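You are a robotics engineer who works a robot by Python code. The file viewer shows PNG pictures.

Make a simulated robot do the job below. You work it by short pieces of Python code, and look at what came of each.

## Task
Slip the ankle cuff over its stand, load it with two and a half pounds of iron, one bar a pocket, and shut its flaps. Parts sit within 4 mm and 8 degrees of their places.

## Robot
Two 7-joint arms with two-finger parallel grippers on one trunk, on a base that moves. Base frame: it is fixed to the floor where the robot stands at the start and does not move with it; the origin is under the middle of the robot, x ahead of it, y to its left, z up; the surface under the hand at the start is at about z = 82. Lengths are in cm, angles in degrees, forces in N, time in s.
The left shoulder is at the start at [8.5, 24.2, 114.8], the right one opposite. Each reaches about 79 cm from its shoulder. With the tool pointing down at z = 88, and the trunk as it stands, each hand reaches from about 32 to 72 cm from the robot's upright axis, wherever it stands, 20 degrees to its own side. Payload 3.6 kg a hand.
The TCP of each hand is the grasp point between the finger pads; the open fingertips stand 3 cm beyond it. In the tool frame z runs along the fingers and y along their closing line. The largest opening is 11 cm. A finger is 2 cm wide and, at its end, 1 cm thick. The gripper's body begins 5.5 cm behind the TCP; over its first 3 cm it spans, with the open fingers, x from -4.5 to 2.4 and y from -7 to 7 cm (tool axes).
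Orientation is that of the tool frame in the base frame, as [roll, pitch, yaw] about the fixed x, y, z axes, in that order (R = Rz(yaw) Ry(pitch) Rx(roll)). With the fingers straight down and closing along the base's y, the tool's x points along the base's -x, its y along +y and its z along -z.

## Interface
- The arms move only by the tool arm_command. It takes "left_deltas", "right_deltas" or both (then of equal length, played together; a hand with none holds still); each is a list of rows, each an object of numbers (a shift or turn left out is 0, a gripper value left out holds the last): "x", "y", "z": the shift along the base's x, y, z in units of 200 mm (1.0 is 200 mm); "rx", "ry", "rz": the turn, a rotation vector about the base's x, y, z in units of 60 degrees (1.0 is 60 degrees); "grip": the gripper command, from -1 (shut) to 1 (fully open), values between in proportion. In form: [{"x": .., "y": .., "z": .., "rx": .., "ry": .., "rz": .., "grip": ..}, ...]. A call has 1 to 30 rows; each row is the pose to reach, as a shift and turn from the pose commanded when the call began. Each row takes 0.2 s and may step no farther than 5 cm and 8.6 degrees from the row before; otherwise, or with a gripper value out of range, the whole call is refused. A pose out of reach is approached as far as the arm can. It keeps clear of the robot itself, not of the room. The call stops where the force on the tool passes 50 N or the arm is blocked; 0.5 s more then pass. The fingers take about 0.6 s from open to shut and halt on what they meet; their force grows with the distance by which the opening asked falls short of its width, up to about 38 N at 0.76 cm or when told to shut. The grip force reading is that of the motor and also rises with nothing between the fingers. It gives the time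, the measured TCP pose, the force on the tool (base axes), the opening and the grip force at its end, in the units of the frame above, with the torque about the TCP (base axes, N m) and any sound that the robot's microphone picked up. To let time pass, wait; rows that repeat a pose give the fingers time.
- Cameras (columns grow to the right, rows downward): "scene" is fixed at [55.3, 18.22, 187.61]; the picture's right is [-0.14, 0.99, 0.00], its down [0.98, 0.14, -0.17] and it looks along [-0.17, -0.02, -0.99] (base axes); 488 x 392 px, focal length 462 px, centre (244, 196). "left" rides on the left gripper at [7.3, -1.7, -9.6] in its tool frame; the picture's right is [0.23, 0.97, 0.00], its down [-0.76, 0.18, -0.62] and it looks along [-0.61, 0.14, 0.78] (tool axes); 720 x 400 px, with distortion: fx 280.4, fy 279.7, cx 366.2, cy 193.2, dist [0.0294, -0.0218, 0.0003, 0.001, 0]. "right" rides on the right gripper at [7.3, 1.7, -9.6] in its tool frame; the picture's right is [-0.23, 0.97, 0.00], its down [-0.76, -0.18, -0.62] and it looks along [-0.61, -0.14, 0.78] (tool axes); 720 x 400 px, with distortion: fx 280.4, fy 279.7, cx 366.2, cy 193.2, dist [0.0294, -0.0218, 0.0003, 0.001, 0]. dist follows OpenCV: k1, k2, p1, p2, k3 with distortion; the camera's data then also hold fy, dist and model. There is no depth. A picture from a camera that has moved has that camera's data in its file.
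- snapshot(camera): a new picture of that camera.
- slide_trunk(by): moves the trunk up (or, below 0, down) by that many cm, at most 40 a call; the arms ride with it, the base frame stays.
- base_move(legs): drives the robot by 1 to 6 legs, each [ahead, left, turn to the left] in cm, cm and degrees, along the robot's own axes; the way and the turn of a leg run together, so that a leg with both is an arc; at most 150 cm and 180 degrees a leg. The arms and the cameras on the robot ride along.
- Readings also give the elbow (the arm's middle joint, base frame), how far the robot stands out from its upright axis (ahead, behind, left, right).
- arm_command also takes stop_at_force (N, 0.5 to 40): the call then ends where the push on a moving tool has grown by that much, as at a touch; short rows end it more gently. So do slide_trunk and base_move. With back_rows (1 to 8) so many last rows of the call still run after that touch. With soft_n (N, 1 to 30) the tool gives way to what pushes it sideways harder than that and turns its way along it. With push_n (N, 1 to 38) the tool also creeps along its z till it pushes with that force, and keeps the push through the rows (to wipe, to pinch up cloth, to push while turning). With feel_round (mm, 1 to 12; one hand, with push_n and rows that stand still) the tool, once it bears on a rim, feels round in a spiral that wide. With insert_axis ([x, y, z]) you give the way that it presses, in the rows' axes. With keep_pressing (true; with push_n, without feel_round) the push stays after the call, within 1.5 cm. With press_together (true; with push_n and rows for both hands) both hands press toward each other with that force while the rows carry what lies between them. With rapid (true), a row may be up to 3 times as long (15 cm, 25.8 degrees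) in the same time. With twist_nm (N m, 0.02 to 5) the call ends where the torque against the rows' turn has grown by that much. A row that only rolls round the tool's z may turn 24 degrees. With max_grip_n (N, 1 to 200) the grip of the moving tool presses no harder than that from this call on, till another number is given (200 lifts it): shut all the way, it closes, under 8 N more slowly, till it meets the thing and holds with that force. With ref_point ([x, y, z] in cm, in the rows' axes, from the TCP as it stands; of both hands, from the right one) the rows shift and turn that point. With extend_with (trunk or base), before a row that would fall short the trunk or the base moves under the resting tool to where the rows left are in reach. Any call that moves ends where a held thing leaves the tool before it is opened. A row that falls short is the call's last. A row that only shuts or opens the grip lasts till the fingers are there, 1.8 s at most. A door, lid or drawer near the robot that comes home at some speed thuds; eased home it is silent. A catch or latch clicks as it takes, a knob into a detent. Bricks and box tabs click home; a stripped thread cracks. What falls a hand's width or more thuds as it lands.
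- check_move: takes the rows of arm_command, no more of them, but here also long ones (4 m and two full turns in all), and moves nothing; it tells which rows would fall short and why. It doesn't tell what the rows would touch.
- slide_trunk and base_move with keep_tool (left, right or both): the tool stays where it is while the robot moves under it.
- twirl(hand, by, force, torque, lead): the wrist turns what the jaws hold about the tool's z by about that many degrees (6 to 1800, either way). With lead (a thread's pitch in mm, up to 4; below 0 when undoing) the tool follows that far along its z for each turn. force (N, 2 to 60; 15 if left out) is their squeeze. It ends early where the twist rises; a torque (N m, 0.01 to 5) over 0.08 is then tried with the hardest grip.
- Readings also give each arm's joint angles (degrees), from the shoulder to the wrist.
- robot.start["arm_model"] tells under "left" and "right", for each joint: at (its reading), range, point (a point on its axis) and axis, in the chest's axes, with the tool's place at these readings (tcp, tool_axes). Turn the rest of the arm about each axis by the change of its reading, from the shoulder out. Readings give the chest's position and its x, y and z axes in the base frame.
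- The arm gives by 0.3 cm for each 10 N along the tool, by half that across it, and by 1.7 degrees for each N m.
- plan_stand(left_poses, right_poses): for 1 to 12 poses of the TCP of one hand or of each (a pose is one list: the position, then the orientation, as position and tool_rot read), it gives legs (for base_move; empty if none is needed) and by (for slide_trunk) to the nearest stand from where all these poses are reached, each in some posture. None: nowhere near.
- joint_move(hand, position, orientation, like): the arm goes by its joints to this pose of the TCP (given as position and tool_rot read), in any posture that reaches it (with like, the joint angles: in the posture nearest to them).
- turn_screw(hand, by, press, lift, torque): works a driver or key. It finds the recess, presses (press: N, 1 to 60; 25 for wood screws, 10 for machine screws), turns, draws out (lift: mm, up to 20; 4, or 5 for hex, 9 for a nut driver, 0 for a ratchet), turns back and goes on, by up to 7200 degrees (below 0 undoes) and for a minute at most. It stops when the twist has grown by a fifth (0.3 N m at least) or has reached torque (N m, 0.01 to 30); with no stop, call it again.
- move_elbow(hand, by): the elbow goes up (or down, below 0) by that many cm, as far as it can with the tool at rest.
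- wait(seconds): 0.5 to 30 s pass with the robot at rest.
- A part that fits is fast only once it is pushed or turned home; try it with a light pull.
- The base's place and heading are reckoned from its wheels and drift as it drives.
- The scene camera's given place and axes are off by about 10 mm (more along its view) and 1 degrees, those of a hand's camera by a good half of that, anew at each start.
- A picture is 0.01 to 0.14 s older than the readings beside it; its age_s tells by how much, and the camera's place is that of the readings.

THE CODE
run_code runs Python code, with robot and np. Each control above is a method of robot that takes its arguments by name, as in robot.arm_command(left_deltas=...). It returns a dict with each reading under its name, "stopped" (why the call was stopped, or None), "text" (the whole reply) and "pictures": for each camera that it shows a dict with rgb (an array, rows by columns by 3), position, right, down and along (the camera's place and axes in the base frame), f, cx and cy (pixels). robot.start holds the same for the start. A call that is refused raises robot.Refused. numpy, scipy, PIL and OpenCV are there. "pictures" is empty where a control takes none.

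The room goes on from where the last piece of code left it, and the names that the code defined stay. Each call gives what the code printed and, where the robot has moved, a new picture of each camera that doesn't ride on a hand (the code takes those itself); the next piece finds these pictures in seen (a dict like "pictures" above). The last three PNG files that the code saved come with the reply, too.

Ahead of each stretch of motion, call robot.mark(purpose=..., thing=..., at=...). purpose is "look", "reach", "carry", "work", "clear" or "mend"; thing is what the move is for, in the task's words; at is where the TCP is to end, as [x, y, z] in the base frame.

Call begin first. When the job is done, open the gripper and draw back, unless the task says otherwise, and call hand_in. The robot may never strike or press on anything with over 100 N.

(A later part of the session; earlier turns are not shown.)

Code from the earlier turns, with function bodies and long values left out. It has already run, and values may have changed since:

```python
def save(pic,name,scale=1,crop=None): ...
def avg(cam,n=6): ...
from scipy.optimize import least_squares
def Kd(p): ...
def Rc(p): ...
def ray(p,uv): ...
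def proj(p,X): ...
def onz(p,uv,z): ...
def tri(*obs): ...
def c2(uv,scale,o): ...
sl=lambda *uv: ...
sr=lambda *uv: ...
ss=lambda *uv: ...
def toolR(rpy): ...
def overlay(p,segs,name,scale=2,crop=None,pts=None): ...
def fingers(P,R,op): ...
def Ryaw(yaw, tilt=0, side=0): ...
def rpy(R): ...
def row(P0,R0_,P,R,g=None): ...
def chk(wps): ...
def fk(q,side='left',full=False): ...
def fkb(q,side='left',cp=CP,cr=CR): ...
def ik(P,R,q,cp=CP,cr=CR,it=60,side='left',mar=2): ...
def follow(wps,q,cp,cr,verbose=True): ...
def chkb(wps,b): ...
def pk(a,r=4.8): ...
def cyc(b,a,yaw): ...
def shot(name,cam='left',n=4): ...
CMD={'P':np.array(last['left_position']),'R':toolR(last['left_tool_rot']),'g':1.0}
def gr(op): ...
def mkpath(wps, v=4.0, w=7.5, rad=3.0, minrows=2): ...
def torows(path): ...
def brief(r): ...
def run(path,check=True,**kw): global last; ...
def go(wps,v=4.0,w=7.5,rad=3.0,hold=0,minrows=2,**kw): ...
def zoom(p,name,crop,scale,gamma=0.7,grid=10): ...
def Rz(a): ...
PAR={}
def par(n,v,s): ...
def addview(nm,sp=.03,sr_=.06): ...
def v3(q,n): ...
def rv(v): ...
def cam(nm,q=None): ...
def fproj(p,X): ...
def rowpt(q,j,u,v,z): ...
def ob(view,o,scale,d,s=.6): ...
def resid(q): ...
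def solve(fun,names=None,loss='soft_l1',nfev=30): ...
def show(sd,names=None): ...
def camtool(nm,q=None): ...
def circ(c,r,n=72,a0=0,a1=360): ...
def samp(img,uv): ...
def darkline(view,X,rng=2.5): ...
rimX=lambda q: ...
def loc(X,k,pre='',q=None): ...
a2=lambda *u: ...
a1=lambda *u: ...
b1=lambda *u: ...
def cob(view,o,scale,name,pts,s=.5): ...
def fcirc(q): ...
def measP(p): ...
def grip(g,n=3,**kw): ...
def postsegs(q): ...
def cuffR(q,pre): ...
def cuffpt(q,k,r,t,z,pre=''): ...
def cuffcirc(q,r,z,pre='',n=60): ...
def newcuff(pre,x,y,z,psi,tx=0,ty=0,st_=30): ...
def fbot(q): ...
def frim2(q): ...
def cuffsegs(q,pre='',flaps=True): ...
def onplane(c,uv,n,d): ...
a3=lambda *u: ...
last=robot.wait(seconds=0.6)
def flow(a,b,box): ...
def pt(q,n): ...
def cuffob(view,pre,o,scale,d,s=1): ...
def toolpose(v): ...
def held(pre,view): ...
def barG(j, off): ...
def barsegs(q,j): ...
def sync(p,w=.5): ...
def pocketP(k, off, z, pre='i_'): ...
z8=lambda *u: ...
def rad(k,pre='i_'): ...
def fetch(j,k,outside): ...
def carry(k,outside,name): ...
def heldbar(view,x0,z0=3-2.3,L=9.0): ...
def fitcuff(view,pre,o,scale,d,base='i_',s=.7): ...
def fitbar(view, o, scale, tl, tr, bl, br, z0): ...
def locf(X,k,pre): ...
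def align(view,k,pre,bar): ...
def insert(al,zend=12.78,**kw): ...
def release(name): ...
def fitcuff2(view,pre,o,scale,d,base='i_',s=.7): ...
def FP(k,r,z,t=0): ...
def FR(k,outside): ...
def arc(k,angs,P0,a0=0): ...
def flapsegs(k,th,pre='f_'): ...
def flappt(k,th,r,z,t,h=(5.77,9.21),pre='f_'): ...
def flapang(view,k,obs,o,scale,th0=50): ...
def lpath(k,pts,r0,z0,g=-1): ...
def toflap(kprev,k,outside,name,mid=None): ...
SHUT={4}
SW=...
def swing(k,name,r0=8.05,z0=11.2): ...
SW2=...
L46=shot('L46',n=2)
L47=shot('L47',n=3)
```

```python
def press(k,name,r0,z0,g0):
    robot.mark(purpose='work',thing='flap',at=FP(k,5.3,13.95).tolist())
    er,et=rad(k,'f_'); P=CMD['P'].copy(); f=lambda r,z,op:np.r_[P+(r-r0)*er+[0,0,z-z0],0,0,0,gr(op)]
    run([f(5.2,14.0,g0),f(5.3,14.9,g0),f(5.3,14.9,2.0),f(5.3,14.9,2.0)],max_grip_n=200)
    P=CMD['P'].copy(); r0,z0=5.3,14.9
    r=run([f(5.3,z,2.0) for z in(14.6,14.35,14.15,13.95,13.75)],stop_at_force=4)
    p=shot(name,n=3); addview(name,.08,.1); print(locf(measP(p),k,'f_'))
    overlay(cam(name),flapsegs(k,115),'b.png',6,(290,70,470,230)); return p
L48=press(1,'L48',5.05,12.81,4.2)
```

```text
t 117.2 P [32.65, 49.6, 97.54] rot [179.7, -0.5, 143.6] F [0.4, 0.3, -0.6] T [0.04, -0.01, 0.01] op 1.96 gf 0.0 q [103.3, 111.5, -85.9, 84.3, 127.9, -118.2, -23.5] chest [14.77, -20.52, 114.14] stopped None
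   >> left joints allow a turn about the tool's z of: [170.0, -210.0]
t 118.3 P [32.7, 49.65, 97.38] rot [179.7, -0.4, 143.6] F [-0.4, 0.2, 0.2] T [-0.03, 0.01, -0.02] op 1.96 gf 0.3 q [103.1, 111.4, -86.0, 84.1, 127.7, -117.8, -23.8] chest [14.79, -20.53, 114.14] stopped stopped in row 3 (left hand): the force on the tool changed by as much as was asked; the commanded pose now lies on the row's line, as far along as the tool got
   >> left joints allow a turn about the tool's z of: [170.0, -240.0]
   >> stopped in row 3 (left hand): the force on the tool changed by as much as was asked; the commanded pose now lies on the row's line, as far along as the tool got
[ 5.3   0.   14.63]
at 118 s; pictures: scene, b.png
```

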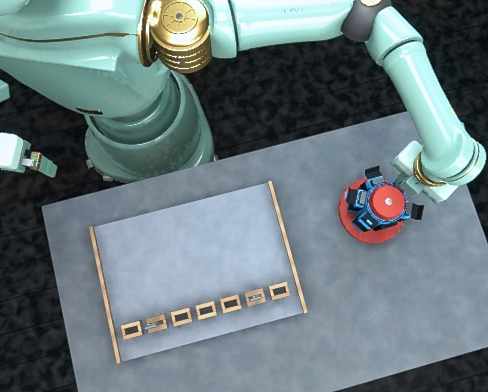

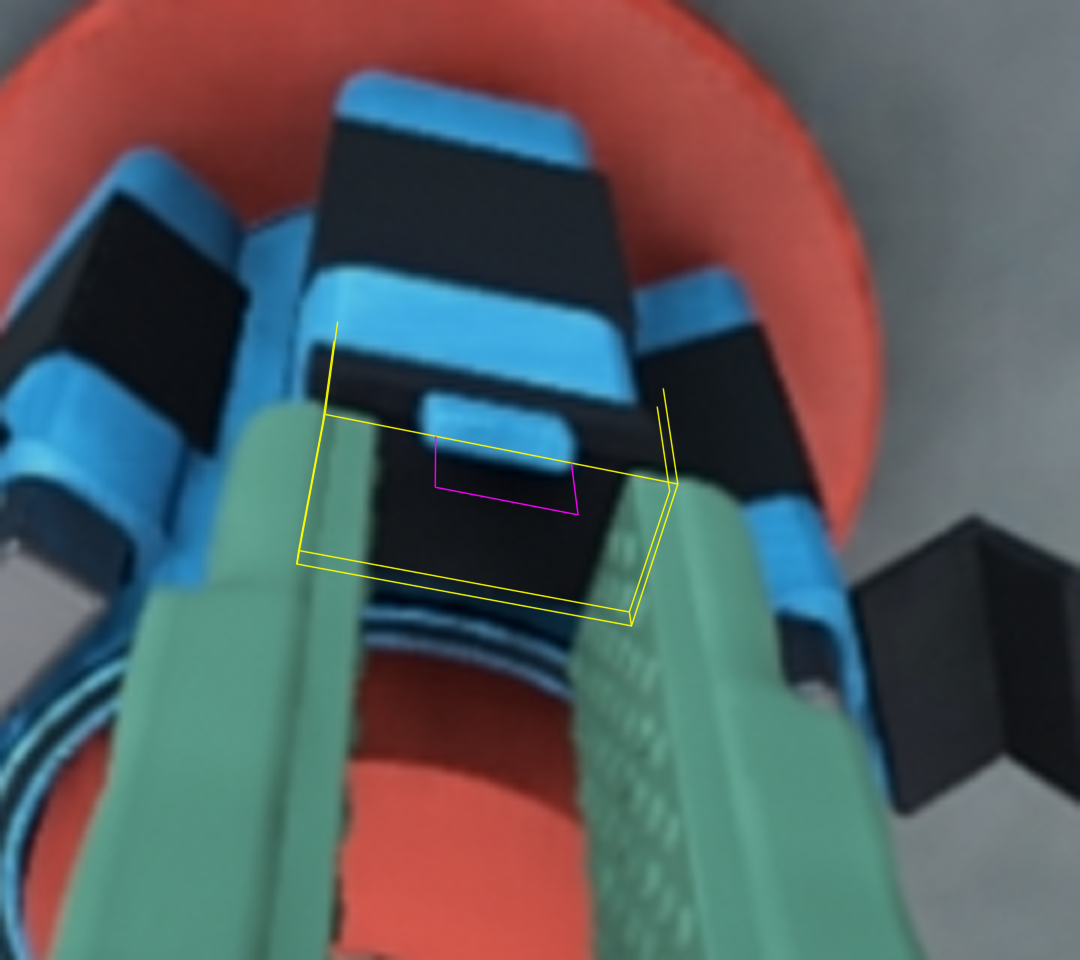

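```python
robot.mark(purpose='work',thing='flap',at=FP(1,4.75,14.1).tolist())
r=run(lpath(1,[(5.22,14.42),(5.05,14.28),(4.87,14.13),(4.7,13.98),(4.7,13.98)],5.3,14.63,gr(2.0)),stop_at_force=12)
L49=shot('L49',n=3); addview('L49',.08,.1); print(locf(measP(L49),1,'f_'))
overlay(cam('L49'),flapsegs(1,115),'b.png',6,(290,70,470,230))
```

```text
t 119.4 P [33.08, 49.15, 97.01] rot [179.5, -0.6, 143.7] F [-2.1, 3.7, 7.2] T [0.04, 0.09, -0.01] op 1.93 gf 0.0 q [103.0, 111.2, -86.8, 84.8, 127.1, -116.5, -23.5] chest [14.72, -20.52, 114.16] stopped None
   >> left joints allow a turn about the tool's z of: [170.0, -210.0]
   >> heard: click
[ 4.79  0.08 14.19]
at 119 s; pictures: scene, b.png
```

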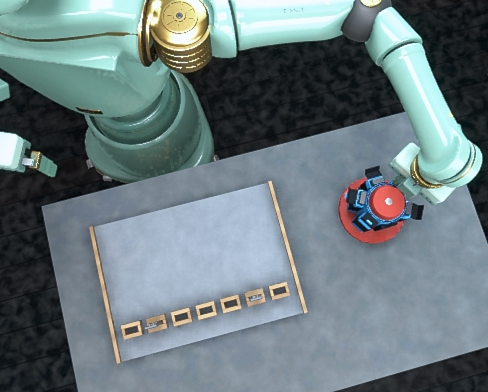

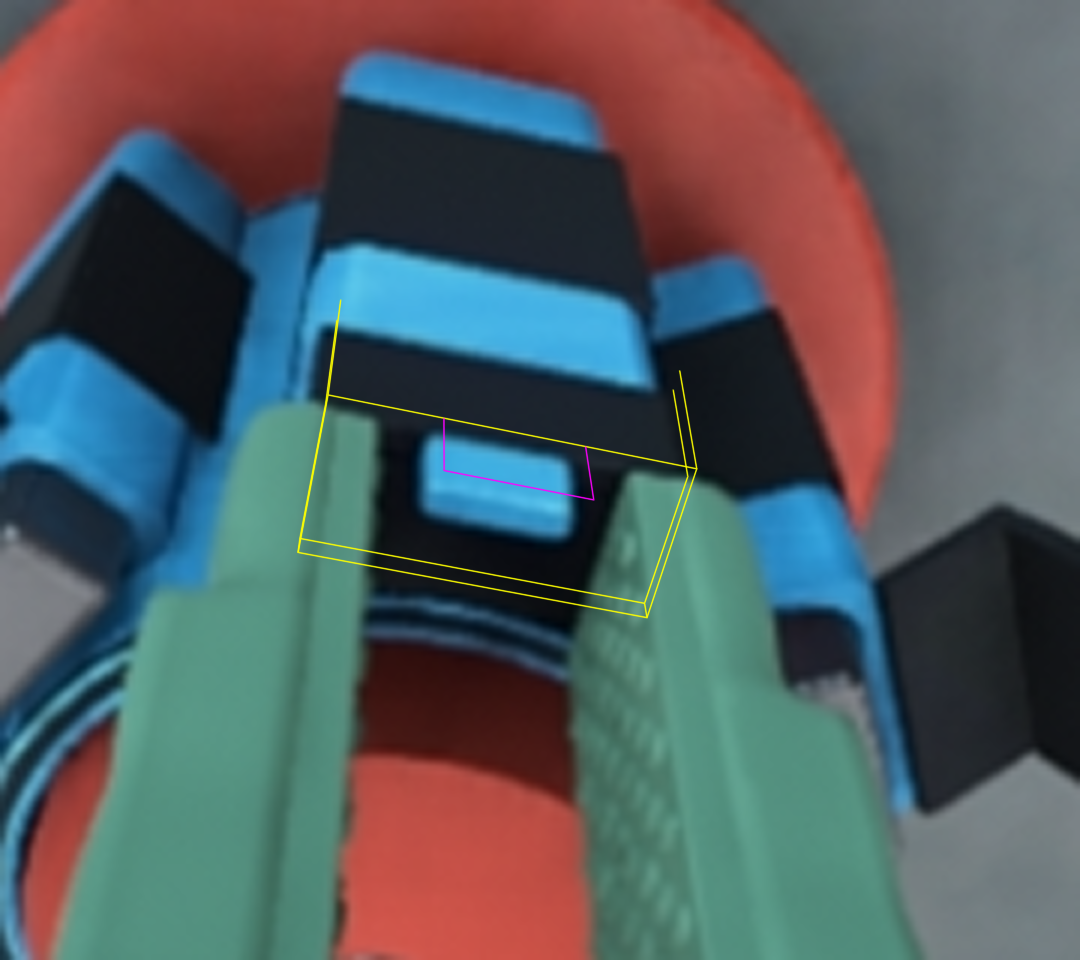

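```python
SHUT.add(1); PAR['f_psi']=24.6
def toflap(k,outside,name,zt=16.3,r0=8.3,z0=11.55,op0=None):
    Rn=FR(k,outside); G=FP(k,r0,z0); P=CMD['P'].copy()
    robot.mark(purpose='reach',thing='flap',at=G.tolist())
    zt=PAR['f_cz']+zt; g0=CMD['g']
    go([((P[0],P[1],zt),CMD['R'],g0),((G[0],G[1],zt),Rn,gr(4.3)),(G,Rn,gr(4.3))],v=2.6,rad=1.5); print(last['left_elbow'])
    p=shot(name,n=3); addview(name,.08,.1); print(locf(measP(p),k,'f_'))
    sg=[]
    for kk in ((k-1),k,(k+1)):
        if 0<=kk<=4 and (outside or kk==k): sg+=flapsegs(kk,115 if kk in SHUT else 0)
    overlay(cam(name),sg,'a.png',4,(200,20,560,290)); return p
L50=toflap(2,True,'L50')
```

```text
t 122.5 P [29.48, 42.71, 94.42] rot [-179.9, -0.3, -155.4] F [0.0, 0.0, -0.8] T [0.02, -0.04, 0.04] op 4.27 gf 0.1 q [90.4, 122.8, -86.0, 104.8, 125.8, -101.1, 38.3] chest [14.89, -20.59, 113.99] stopped None
   >> left joints allow a turn about the tool's z of: [240.0, -180.0]
[2.99, 31.21, 116.21]
[ 8.37  0.2  11.59]
at 123 s; pictures: scene, a.png
```

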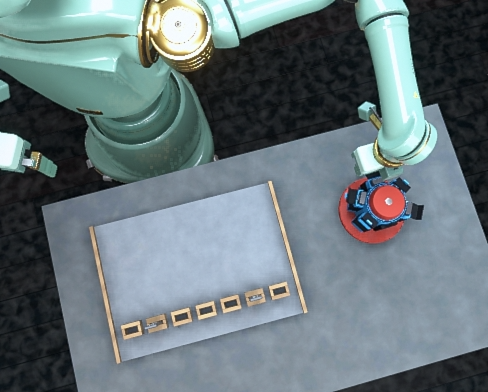

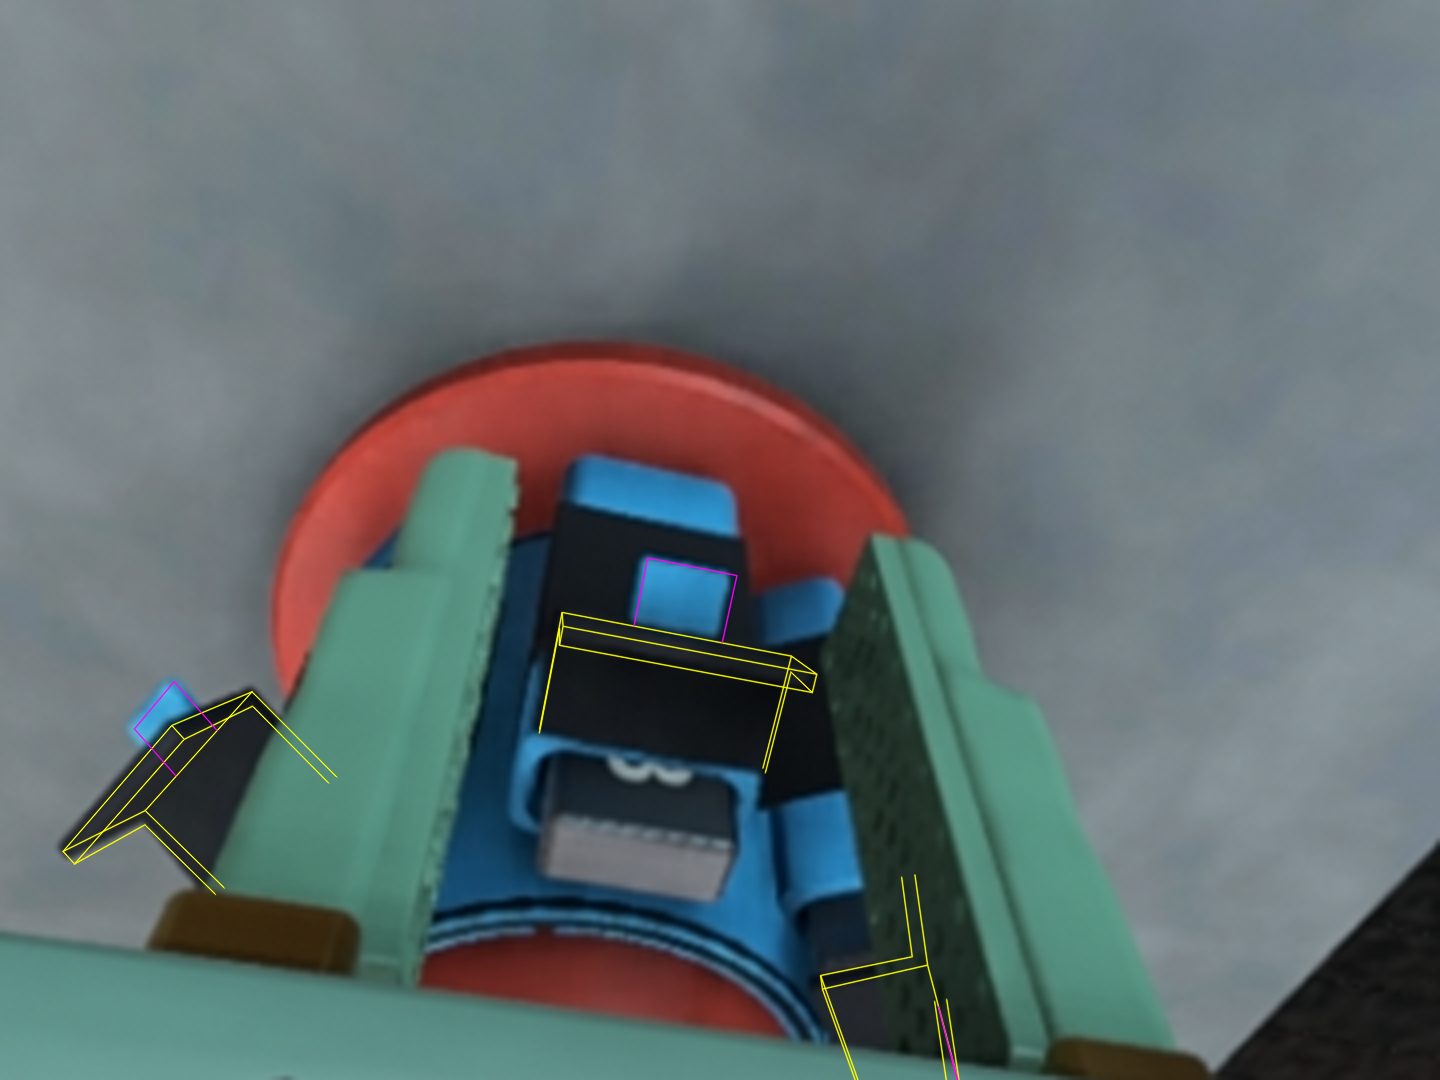

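```python
SW=[(8.16,11.9),(7.9,12.32),(7.5,12.7),(7.0,12.97),(6.45,13.1),(5.9,13.06),(5.42,12.92),(5.02,12.74),(4.72,12.55),(4.72,12.55)]
def swing(k,name,dt=0,dr=0,dz=0,crop=(290,100,470,260)):
    er,et=rad(k,'f_')
    robot.mark(purpose='work',thing='flap',at=FP(k,4.9,12.7).tolist())
    run([np.r_[CMD['P']+dt*et+dr*er+[0,0,dz],0,0,0,-1]],check=False,max_grip_n=3); assert 2.9<last['left_opening']<3.4
    r=run(lpath(k,SW,8.3,11.55),stop_at_force=20); txt=r['text']
    p=shot(name,n=2); addview(name,.08,.1); print(locf(measP(p),k,'f_'))
    overlay(cam(name),flapsegs(k,115),'b.png',5,crop)
    if r['stopped']: return p
    robot.mark(purpose='clear',thing='flap',at=FP(k,5.05,12.9).tolist())
    r=run(lpath(k,[(4.95,12.8)],4.72,12.55,gr(4.1)),check=False); txt+=r['text']
    p=shot(name+'r',n=2); addview(name+'r',.08,.1); print(locf(measP(p),k,'f_'),'click' in txt)
    overlay(cam(name+'r'),flapsegs(k,115),'c.png',5,crop); return p
L51=swing(2,'L51',dt=-.12,dr=-.05)
```

```text
t 123.5 P [29.37, 42.87, 94.48] rot [-179.8, 0.0, -155.5] F [-0.9, 0.4, 1.3] T [0.03, -0.05, -0.01] op 3.15 gf 4.1 q [90.5, 122.9, -86.0, 104.5, 125.8, -100.9, 37.7] chest [14.88, -20.61, 113.99] stopped None
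   >> left joints allow a turn about the tool's z of: [240.0, -180.0]
t 125.8 P [32.72, 44.39, 95.72] rot [-180.0, -0.4, -155.6] F [-3.3, -0.3, 6.3] T [0.01, 0.23, 0.0] op 3.16 gf 5.1 q [89.7, 116.0, -83.0, 97.5, 127.6, -104.8, 39.5] chest [14.84, -20.61, 114.18] stopped None
   >> left joints allow a turn about the tool's z of: [240.0, -180.0]
[ 4.74  0.06 12.83]
t 126.7 P [32.5, 44.47, 95.79] rot [-179.8, 0.1, -155.5] F [-0.2, -0.6, 0.0] T [0.0, 0.0, 0.0] op 4.1 gf 0.1 q [90.0, 116.8, -83.1, 98.1, 127.4, -104.3, 39.2] chest [14.85, -20.52, 114.13] stopped None
   >> left joints allow a turn about the tool's z of: [240.0, -180.0]
   >> heard: click
[ 4.91 -0.09 12.9 ] True
at 127 s; pictures: scene, b.png, c.png
```

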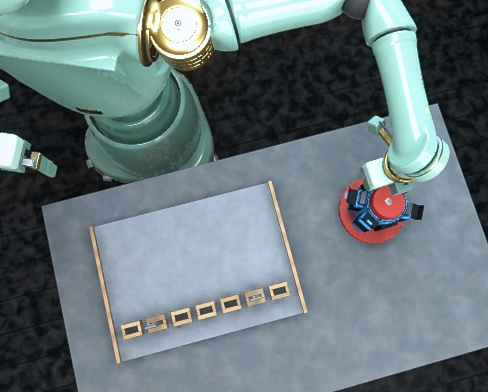

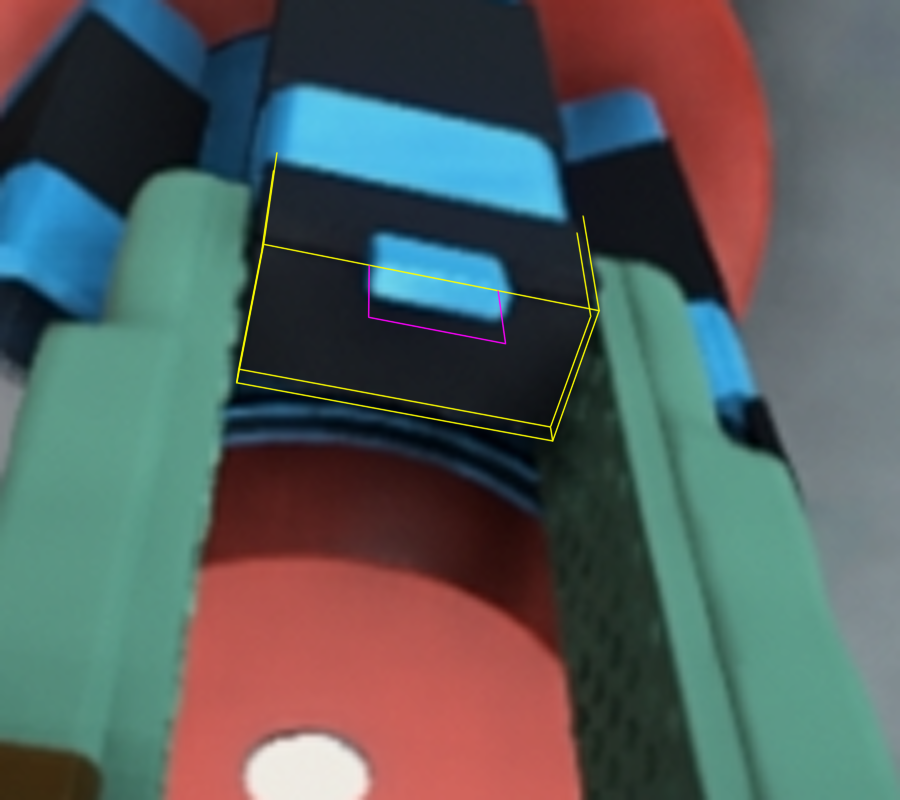

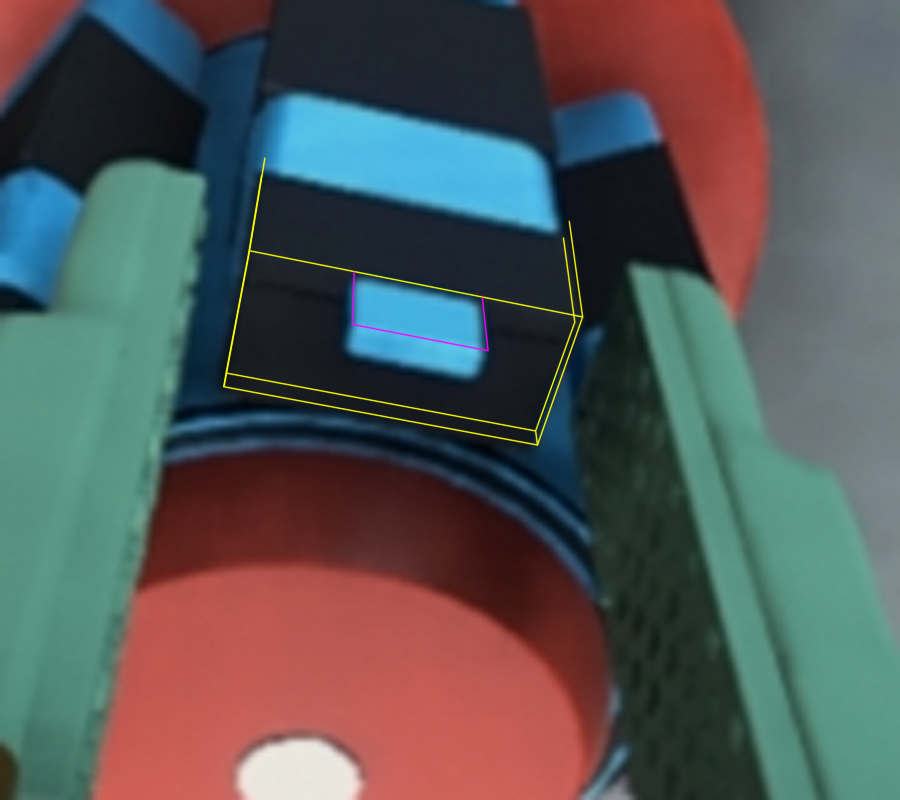

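```python
SHUT.add(2); sync(L51,.5)
L52=toflap(3,True,'L52')
```

```text
t 129.5 P [36.44, 37.75, 94.44] rot [179.9, 0.0, -95.5] F [0.6, 0.0, 0.0] T [0.02, 0.0, 0.01] op 4.21 gf 0.0 q [71.7, 114.7, -72.8, 109.8, 125.4, -91.8, 108.3] chest [14.95, -20.54, 113.97] stopped None
   >> left joints allow a turn about the tool's z of: [320.0, -110.0]
[8.44, 33.44, 119.63]
[ 8.62  0.19 11.6 ]
at 129 s; pictures: scene, a.png
```

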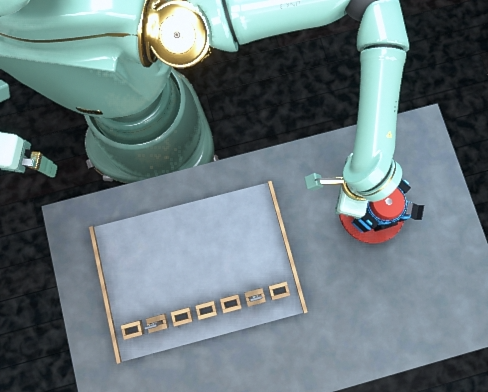

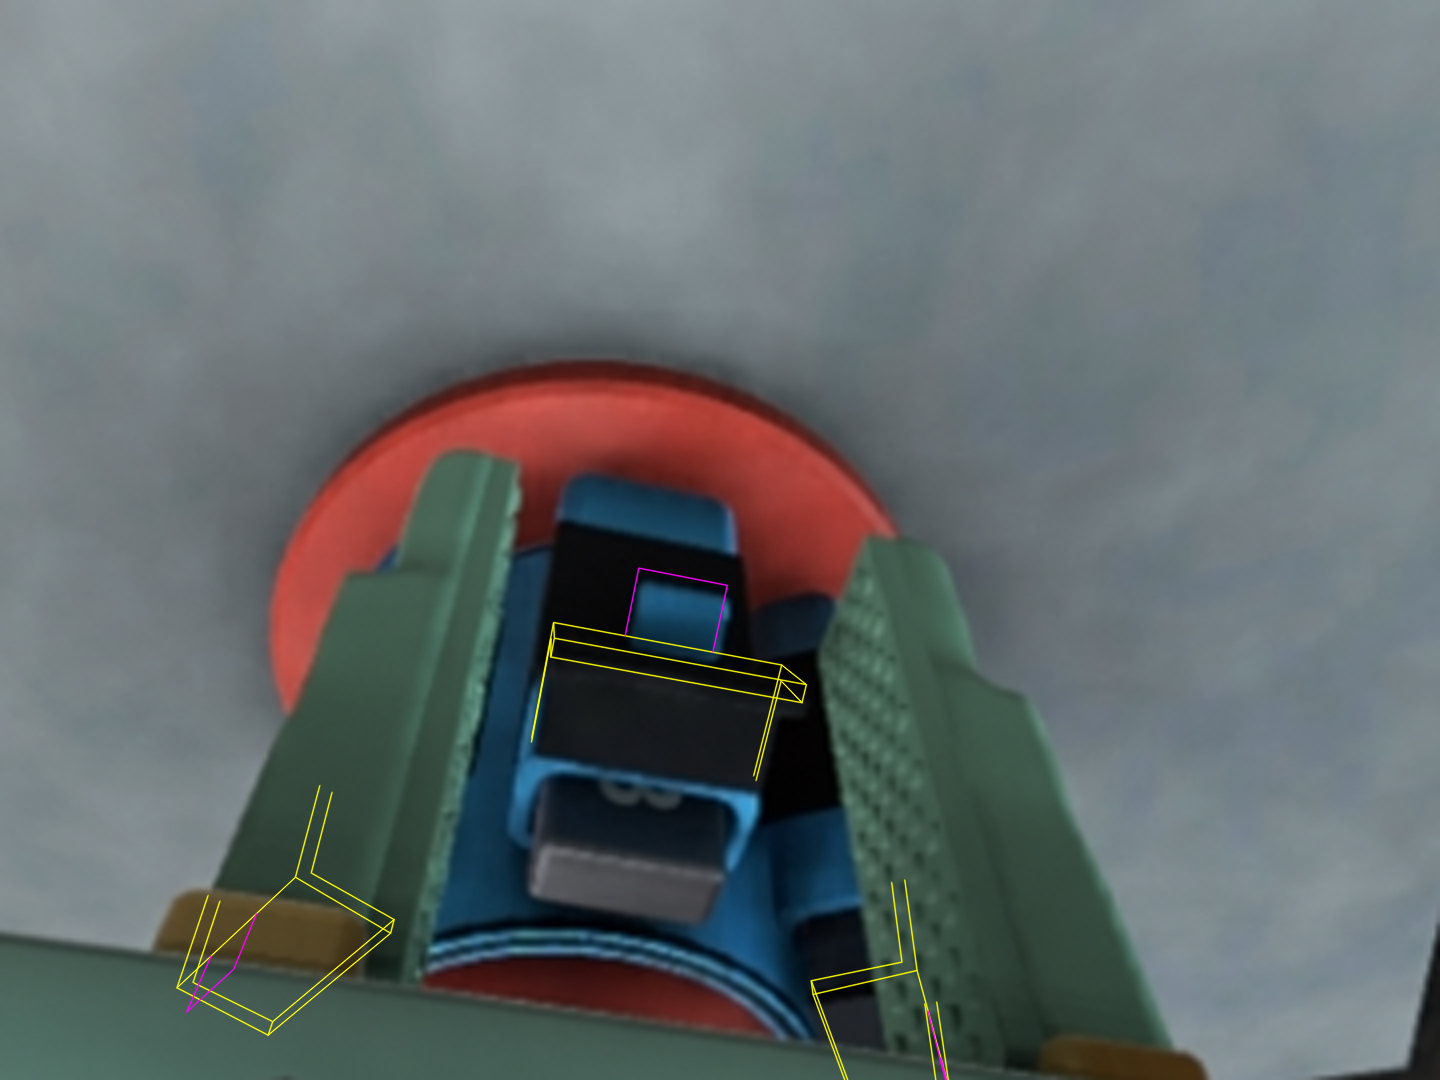

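```python
def flapoff(view,k,obs,o,scale):
    x=flapang(view,k,obs,o,scale,0); l=locf(toolpose(view)[0],k,'f_')-x[1:]; print('hand in the flap frame',l); return l
l=flapoff('L52',3,[((8.08,8.11,.6,0),(641,579)),((8.08,8.11,-.6,0),(731,596)),((5.81,9.3,1.56,0),(533,755)),((5.81,9.3,-1.56,0),(757,795)),((5.79,3.03,1.71,0),(557,518)),((5.79,3.03,-1.71,0),(744,556))],(200,20),4) if False else None
c=cam('L52'); er,et=rad(3,'f_')
obs=[((8.08,8.11,.6),(641,579)),((8.08,8.11,-.6),(731,596)),((5.81,9.3,1.56),(533,755)),((5.81,9.3,-1.56),(757,795)),((5.79,3.03,1.71),(557,518)),((5.79,3.03,-1.71),(744,556))]
def flapoff(view,k,obs,o,scale):
    c=cam(view); er,et=rad(k,'f_'); uv=np.array([c2(u,scale,o) for _,u in obs])
    f=lambda x:np.r_[(fproj(c,np.array([FP(k,m[0],m[1],m[2])+x[0]*er+x[1]*et+[0,0,x[2]] for m,_ in obs]))-uv).ravel(),x/np.array([.3,.3,.1])]
    r=least_squares(f,[0,0,0]); l=locf(toolpose(view)[0],k,'f_')-r.x; print(r.x,r.fun,'hand',l); return l
l=flapoff('L52',3,obs,(200,20),4)
d=np.array([8.3,0,11.55])-l; print(d); assert np.abs(d).max()<.7
robot.mark(purpose='reach',thing='flap',at=FP(3,8.3,11.55).tolist())
L53=swing(3,'L53',dr=d[0]*.9,dt=d[1]*.8,dz=d[2]*.5)
```

```text
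[-0.14 -0.07  0.07] [-0.06  0.32 -0.48  0.35  0.16 -0.31  0.14 -0.81  0.32  0.2  -0.01 -0.04 -0.48 -0.22  0.67] hand [ 8.66  0.2  11.51]
[-0.36 -0.2   0.04]
t 130.4 P [36.23, 38.21, 94.64] rot [179.9, -0.1, -95.5] F [-1.5, -0.6, 1.5] T [0.03, -0.06, 0.02] op 3.18 gf 10.0 q [71.7, 114.9, -72.8, 108.9, 125.8, -92.1, 107.4] chest [14.93, -20.56, 113.98] stopped None
   >> left joints allow a turn about the tool's z of: [320.0, -70.0]
t 132.8 P [36.61, 41.8, 95.67] rot [-179.9, -0.4, -95.3] F [-0.3, -3.2, 5.0] T [-0.18, 0.01, 0.05] op 3.19 gf 4.7 q [73.3, 112.6, -72.4, 99.8, 128.4, -96.1, 102.2] chest [14.67, -20.63, 114.21] stopped None
   >> left joints allow a turn about the tool's z of: [290.0, -110.0]
[ 4.64  0.02 12.76]
t 133.8 P [36.54, 41.75, 95.62] rot [-179.9, -0.1, -95.2] F [-0.2, -0.2, 0.4] T [-0.01, 0.02, -0.03] op 4.07 gf 0.0 q [73.1, 112.8, -72.1, 100.4, 128.2, -96.2, 102.8] chest [14.8, -20.58, 114.27] stopped None
   >> left joints allow a turn about the tool's z of: [290.0, -110.0]
   >> heard: click
[ 4.68  0.01 12.81] True
at 134 s; pictures: scene, b.png, c.png
```

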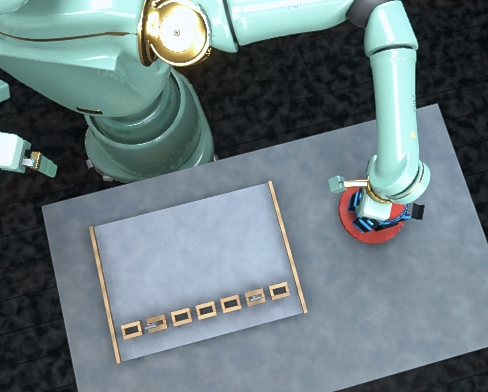

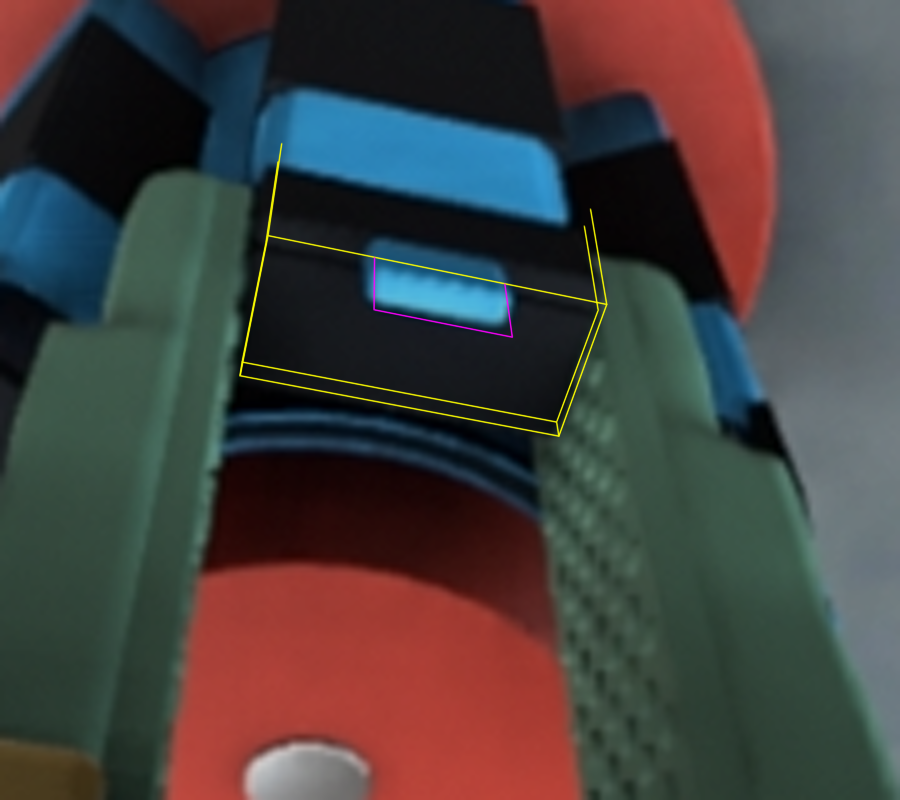

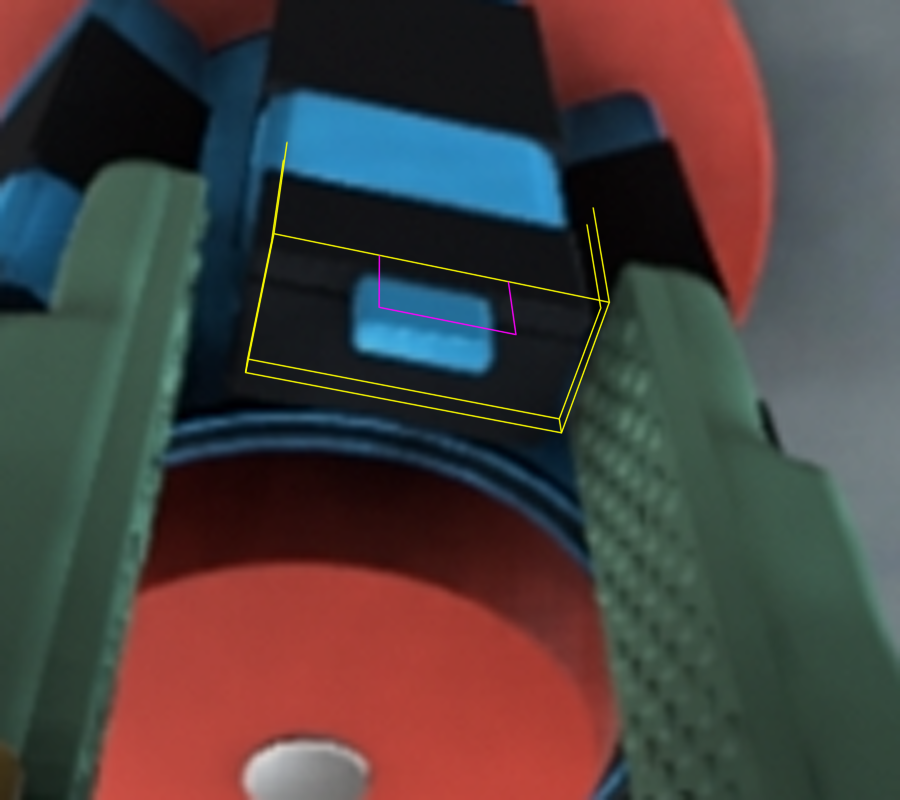

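```python
SHUT.add(3); sync(L53,.6); PAR['f_cx'],PAR['f_cy']=37.06,46.52
L54=toflap(0,False,'L54',zt=17.3)
overlay(cam('L54'),flapsegs(0,0)+[(cuffcirc(PAR,PAR['Rd'],PAR['H'],'f_')[:14],(255,0,0))],'a.png',5,(250,20,520,240))
```

```text
t 136.5 P [37.7, 54.68, 94.32] rot [-180.0, -0.2, -95.2] F [0.1, -0.2, -0.2] T [-0.01, 0.02, 0.0] op 4.31 gf 0.0 q [66.2, 97.6, -64.0, 58.9, 130.3, -102.5, 79.0] chest [14.92, -20.64, 114.08] stopped None
   >> left joints allow a turn about the tool's z of: [250.0, -90.0]
[16.78, 34.84, 115.51]
[ 8.09  0.12 11.53]
at 136 s; pictures: scene, a.png
```

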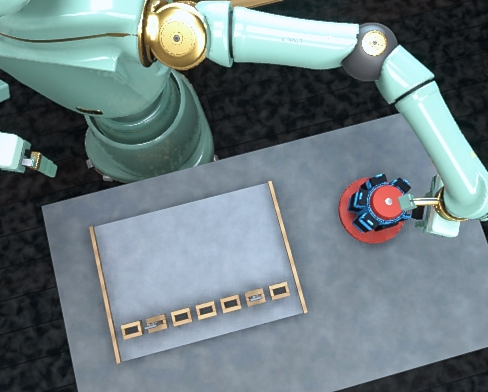

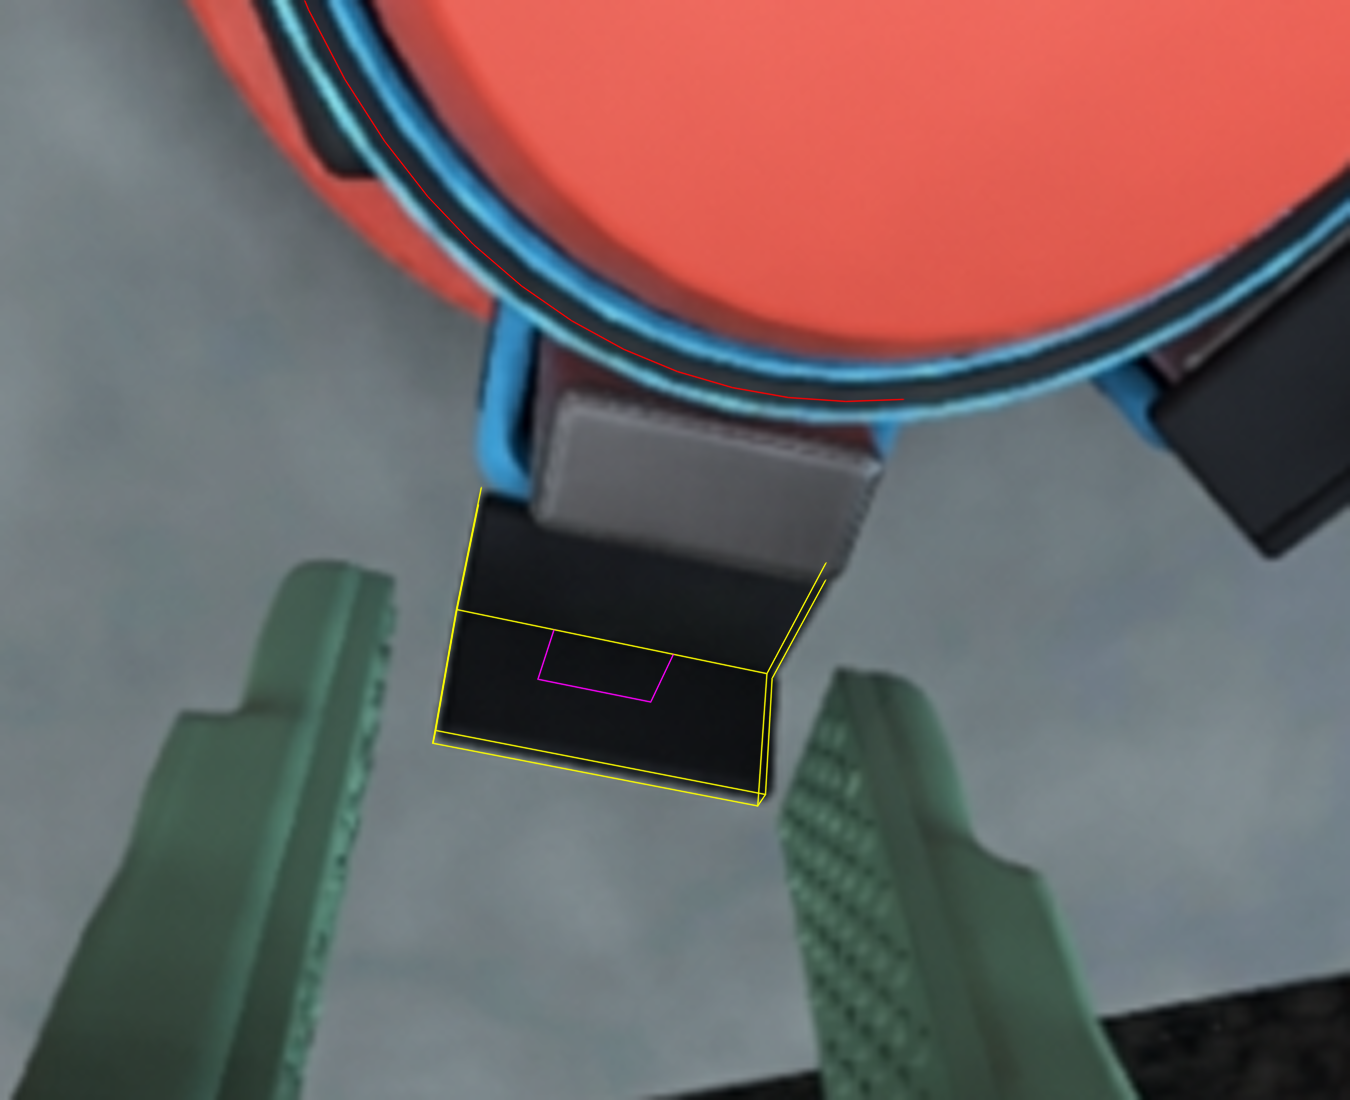

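```python
l=flapoff('L54',0,[((5.81,9.3,-1.56),(484,492)),((7.75,9.92,-1.56),(439,733)),((7.8,9.9,1.56),(769,798)),((7.17,8.76,1.56),(772,676))],(250,20),5)
d=np.array([8.3,0,11.55])-l; print(d); assert np.abs(d).max()<.6
L55=swing(0,'L55',dr=d[0]*.8,dt=d[1]*.6,dz=d[2]*.5,crop=(290,80,470,240))
```

```text
[-0.06  0.02  0.04] [-0.48  1.64 -0.12 -1.11 -0.2  -0.61  0.86 -0.13 -0.2   0.08  0.41] hand [ 8.07  0.04 11.51]
[ 0.23 -0.04  0.04]
t 137.4 P [37.71, 54.94, 94.42] rot [179.9, -0.3, -95.3] F [1.2, 0.7, 0.8] T [0.0, -0.04, 0.01] op 3.14 gf 6.1 q [66.3, 96.9, -63.5, 57.5, 130.2, -103.3, 78.7] chest [14.93, -20.62, 114.08] stopped None
   >> left joints allow a turn about the tool's z of: [250.0, -90.0]
t 139.8 P [37.51, 51.43, 95.81] rot [-179.9, 0.4, -95.4] F [0.0, 3.4, 8.4] T [0.18, 0.04, 0.0] op 3.16 gf 5.6 q [70.8, 103.0, -68.3, 72.1, 129.9, -101.8, 86.6] chest [14.84, -20.65, 114.28] stopped None
   >> left joints allow a turn about the tool's z of: [260.0, -90.0]
[ 4.9   0.03 12.99]
t 140.6 P [37.58, 51.47, 95.57] rot [-179.8, -0.2, -95.4] F [0.1, -0.8, -0.1] T [0.0, -0.03, -0.01] op 4.1 gf 0.1 q [70.8, 102.8, -68.4, 71.3, 130.5, -101.9, 86.0] chest [14.79, -20.54, 114.28] stopped None
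   >> left joints allow a turn about the tool's z of: [260.0, -90.0]
   >> heard: click
[ 4.99 -0.02 12.76] True
at 141 s; pictures: scene, b.png, c.png
```

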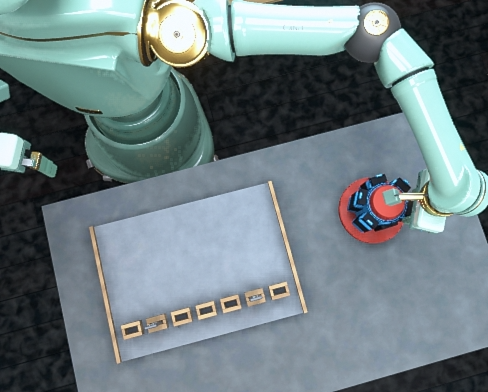

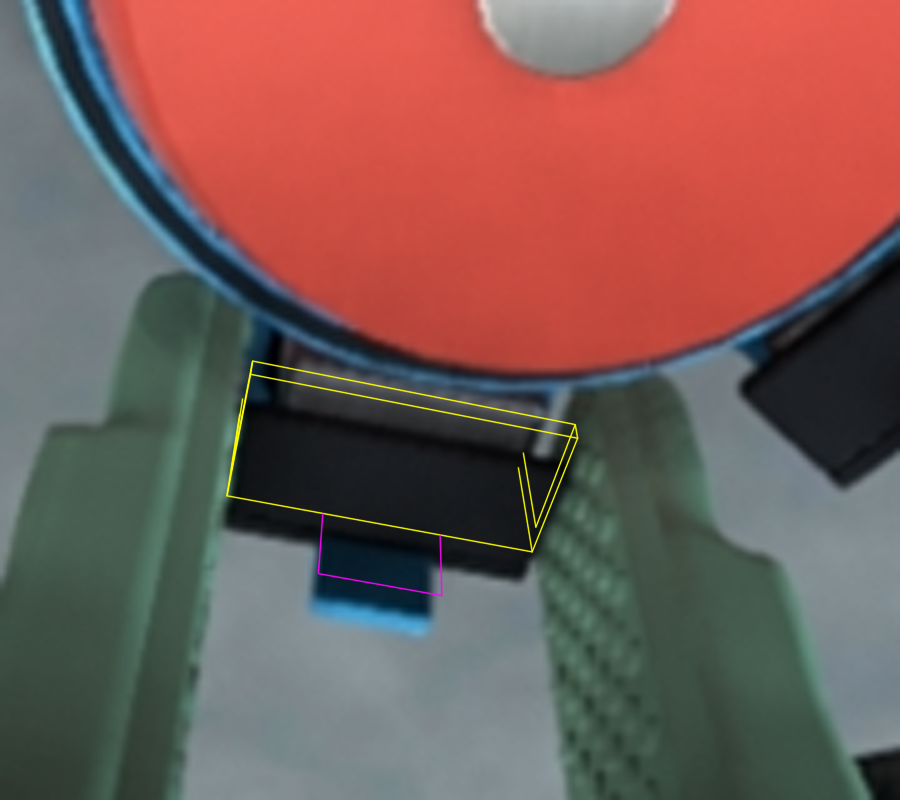

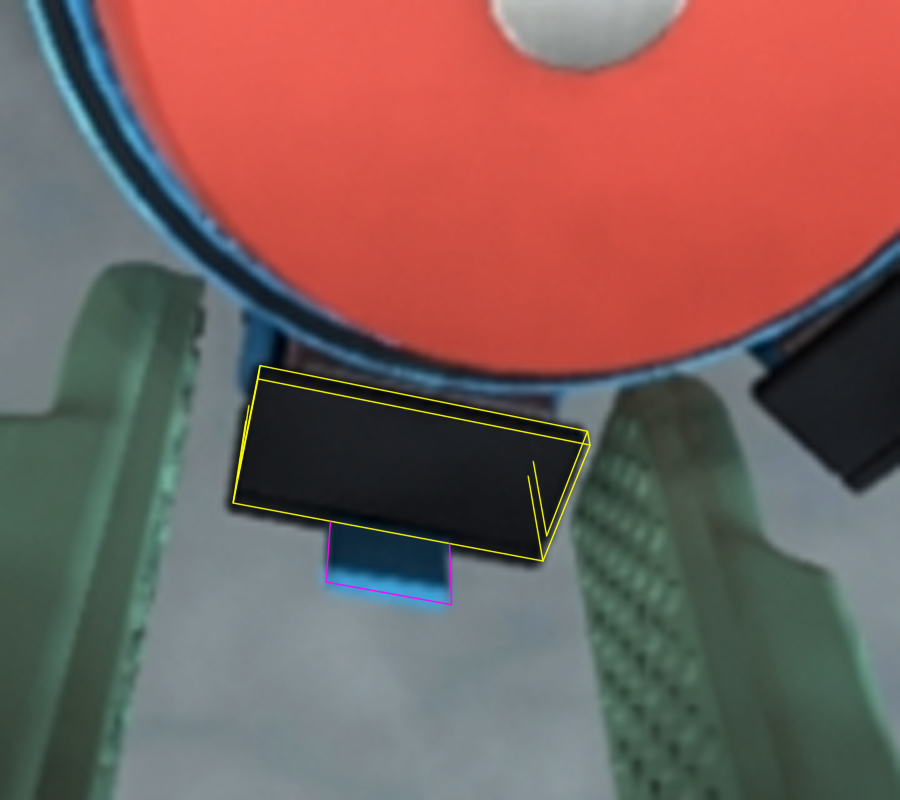

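```python
P=CMD['P'].copy(); E=np.array([34.5,34,110.])
robot.mark(purpose='clear',thing='ankle cuff',at=E.tolist())
go([((P[0],P[1]+.3,102),CMD['R'],gr(4.1)),(E,CMD['R'],1.0)],v=3.4,rad=2.5,max_grip_n=200)
L56=shot('L56',n=5); addview('L56',.08,.1); S56=shot('S56','scene',n=6)
sg=sum([flapsegs(k,117) for k in range(5)],[])+[(cuffcirc(PAR,PAR['Rd'],PAR['H'],'f_'),(255,0,0))]+postsegs(PAR)
overlay(cam('L56'),sg,'a.png',6,(250,50,480,250)); zoom(L56,'b.png',(250,50,480,250),6,.6); zoom(S56,'c.png',(80,140,440,375),4,.9)
```

```text
t 143.2 P [34.59, 33.87, 110.1] rot [-180.0, 0.1, -95.5] F [0.3, 0.4, 0.0] T [-0.01, 0.02, -0.03] op 11.0 gf 0.1 q [63.7, 123.8, -42.0, 112.3, 154.0, -118.2, 123.2] chest [14.8, -20.56, 114.07] stopped None
   >> left joints allow a turn about the tool's z of: [320.0, -80.0]
at 143 s; pictures: scene, a.png, b.png, c.png
```

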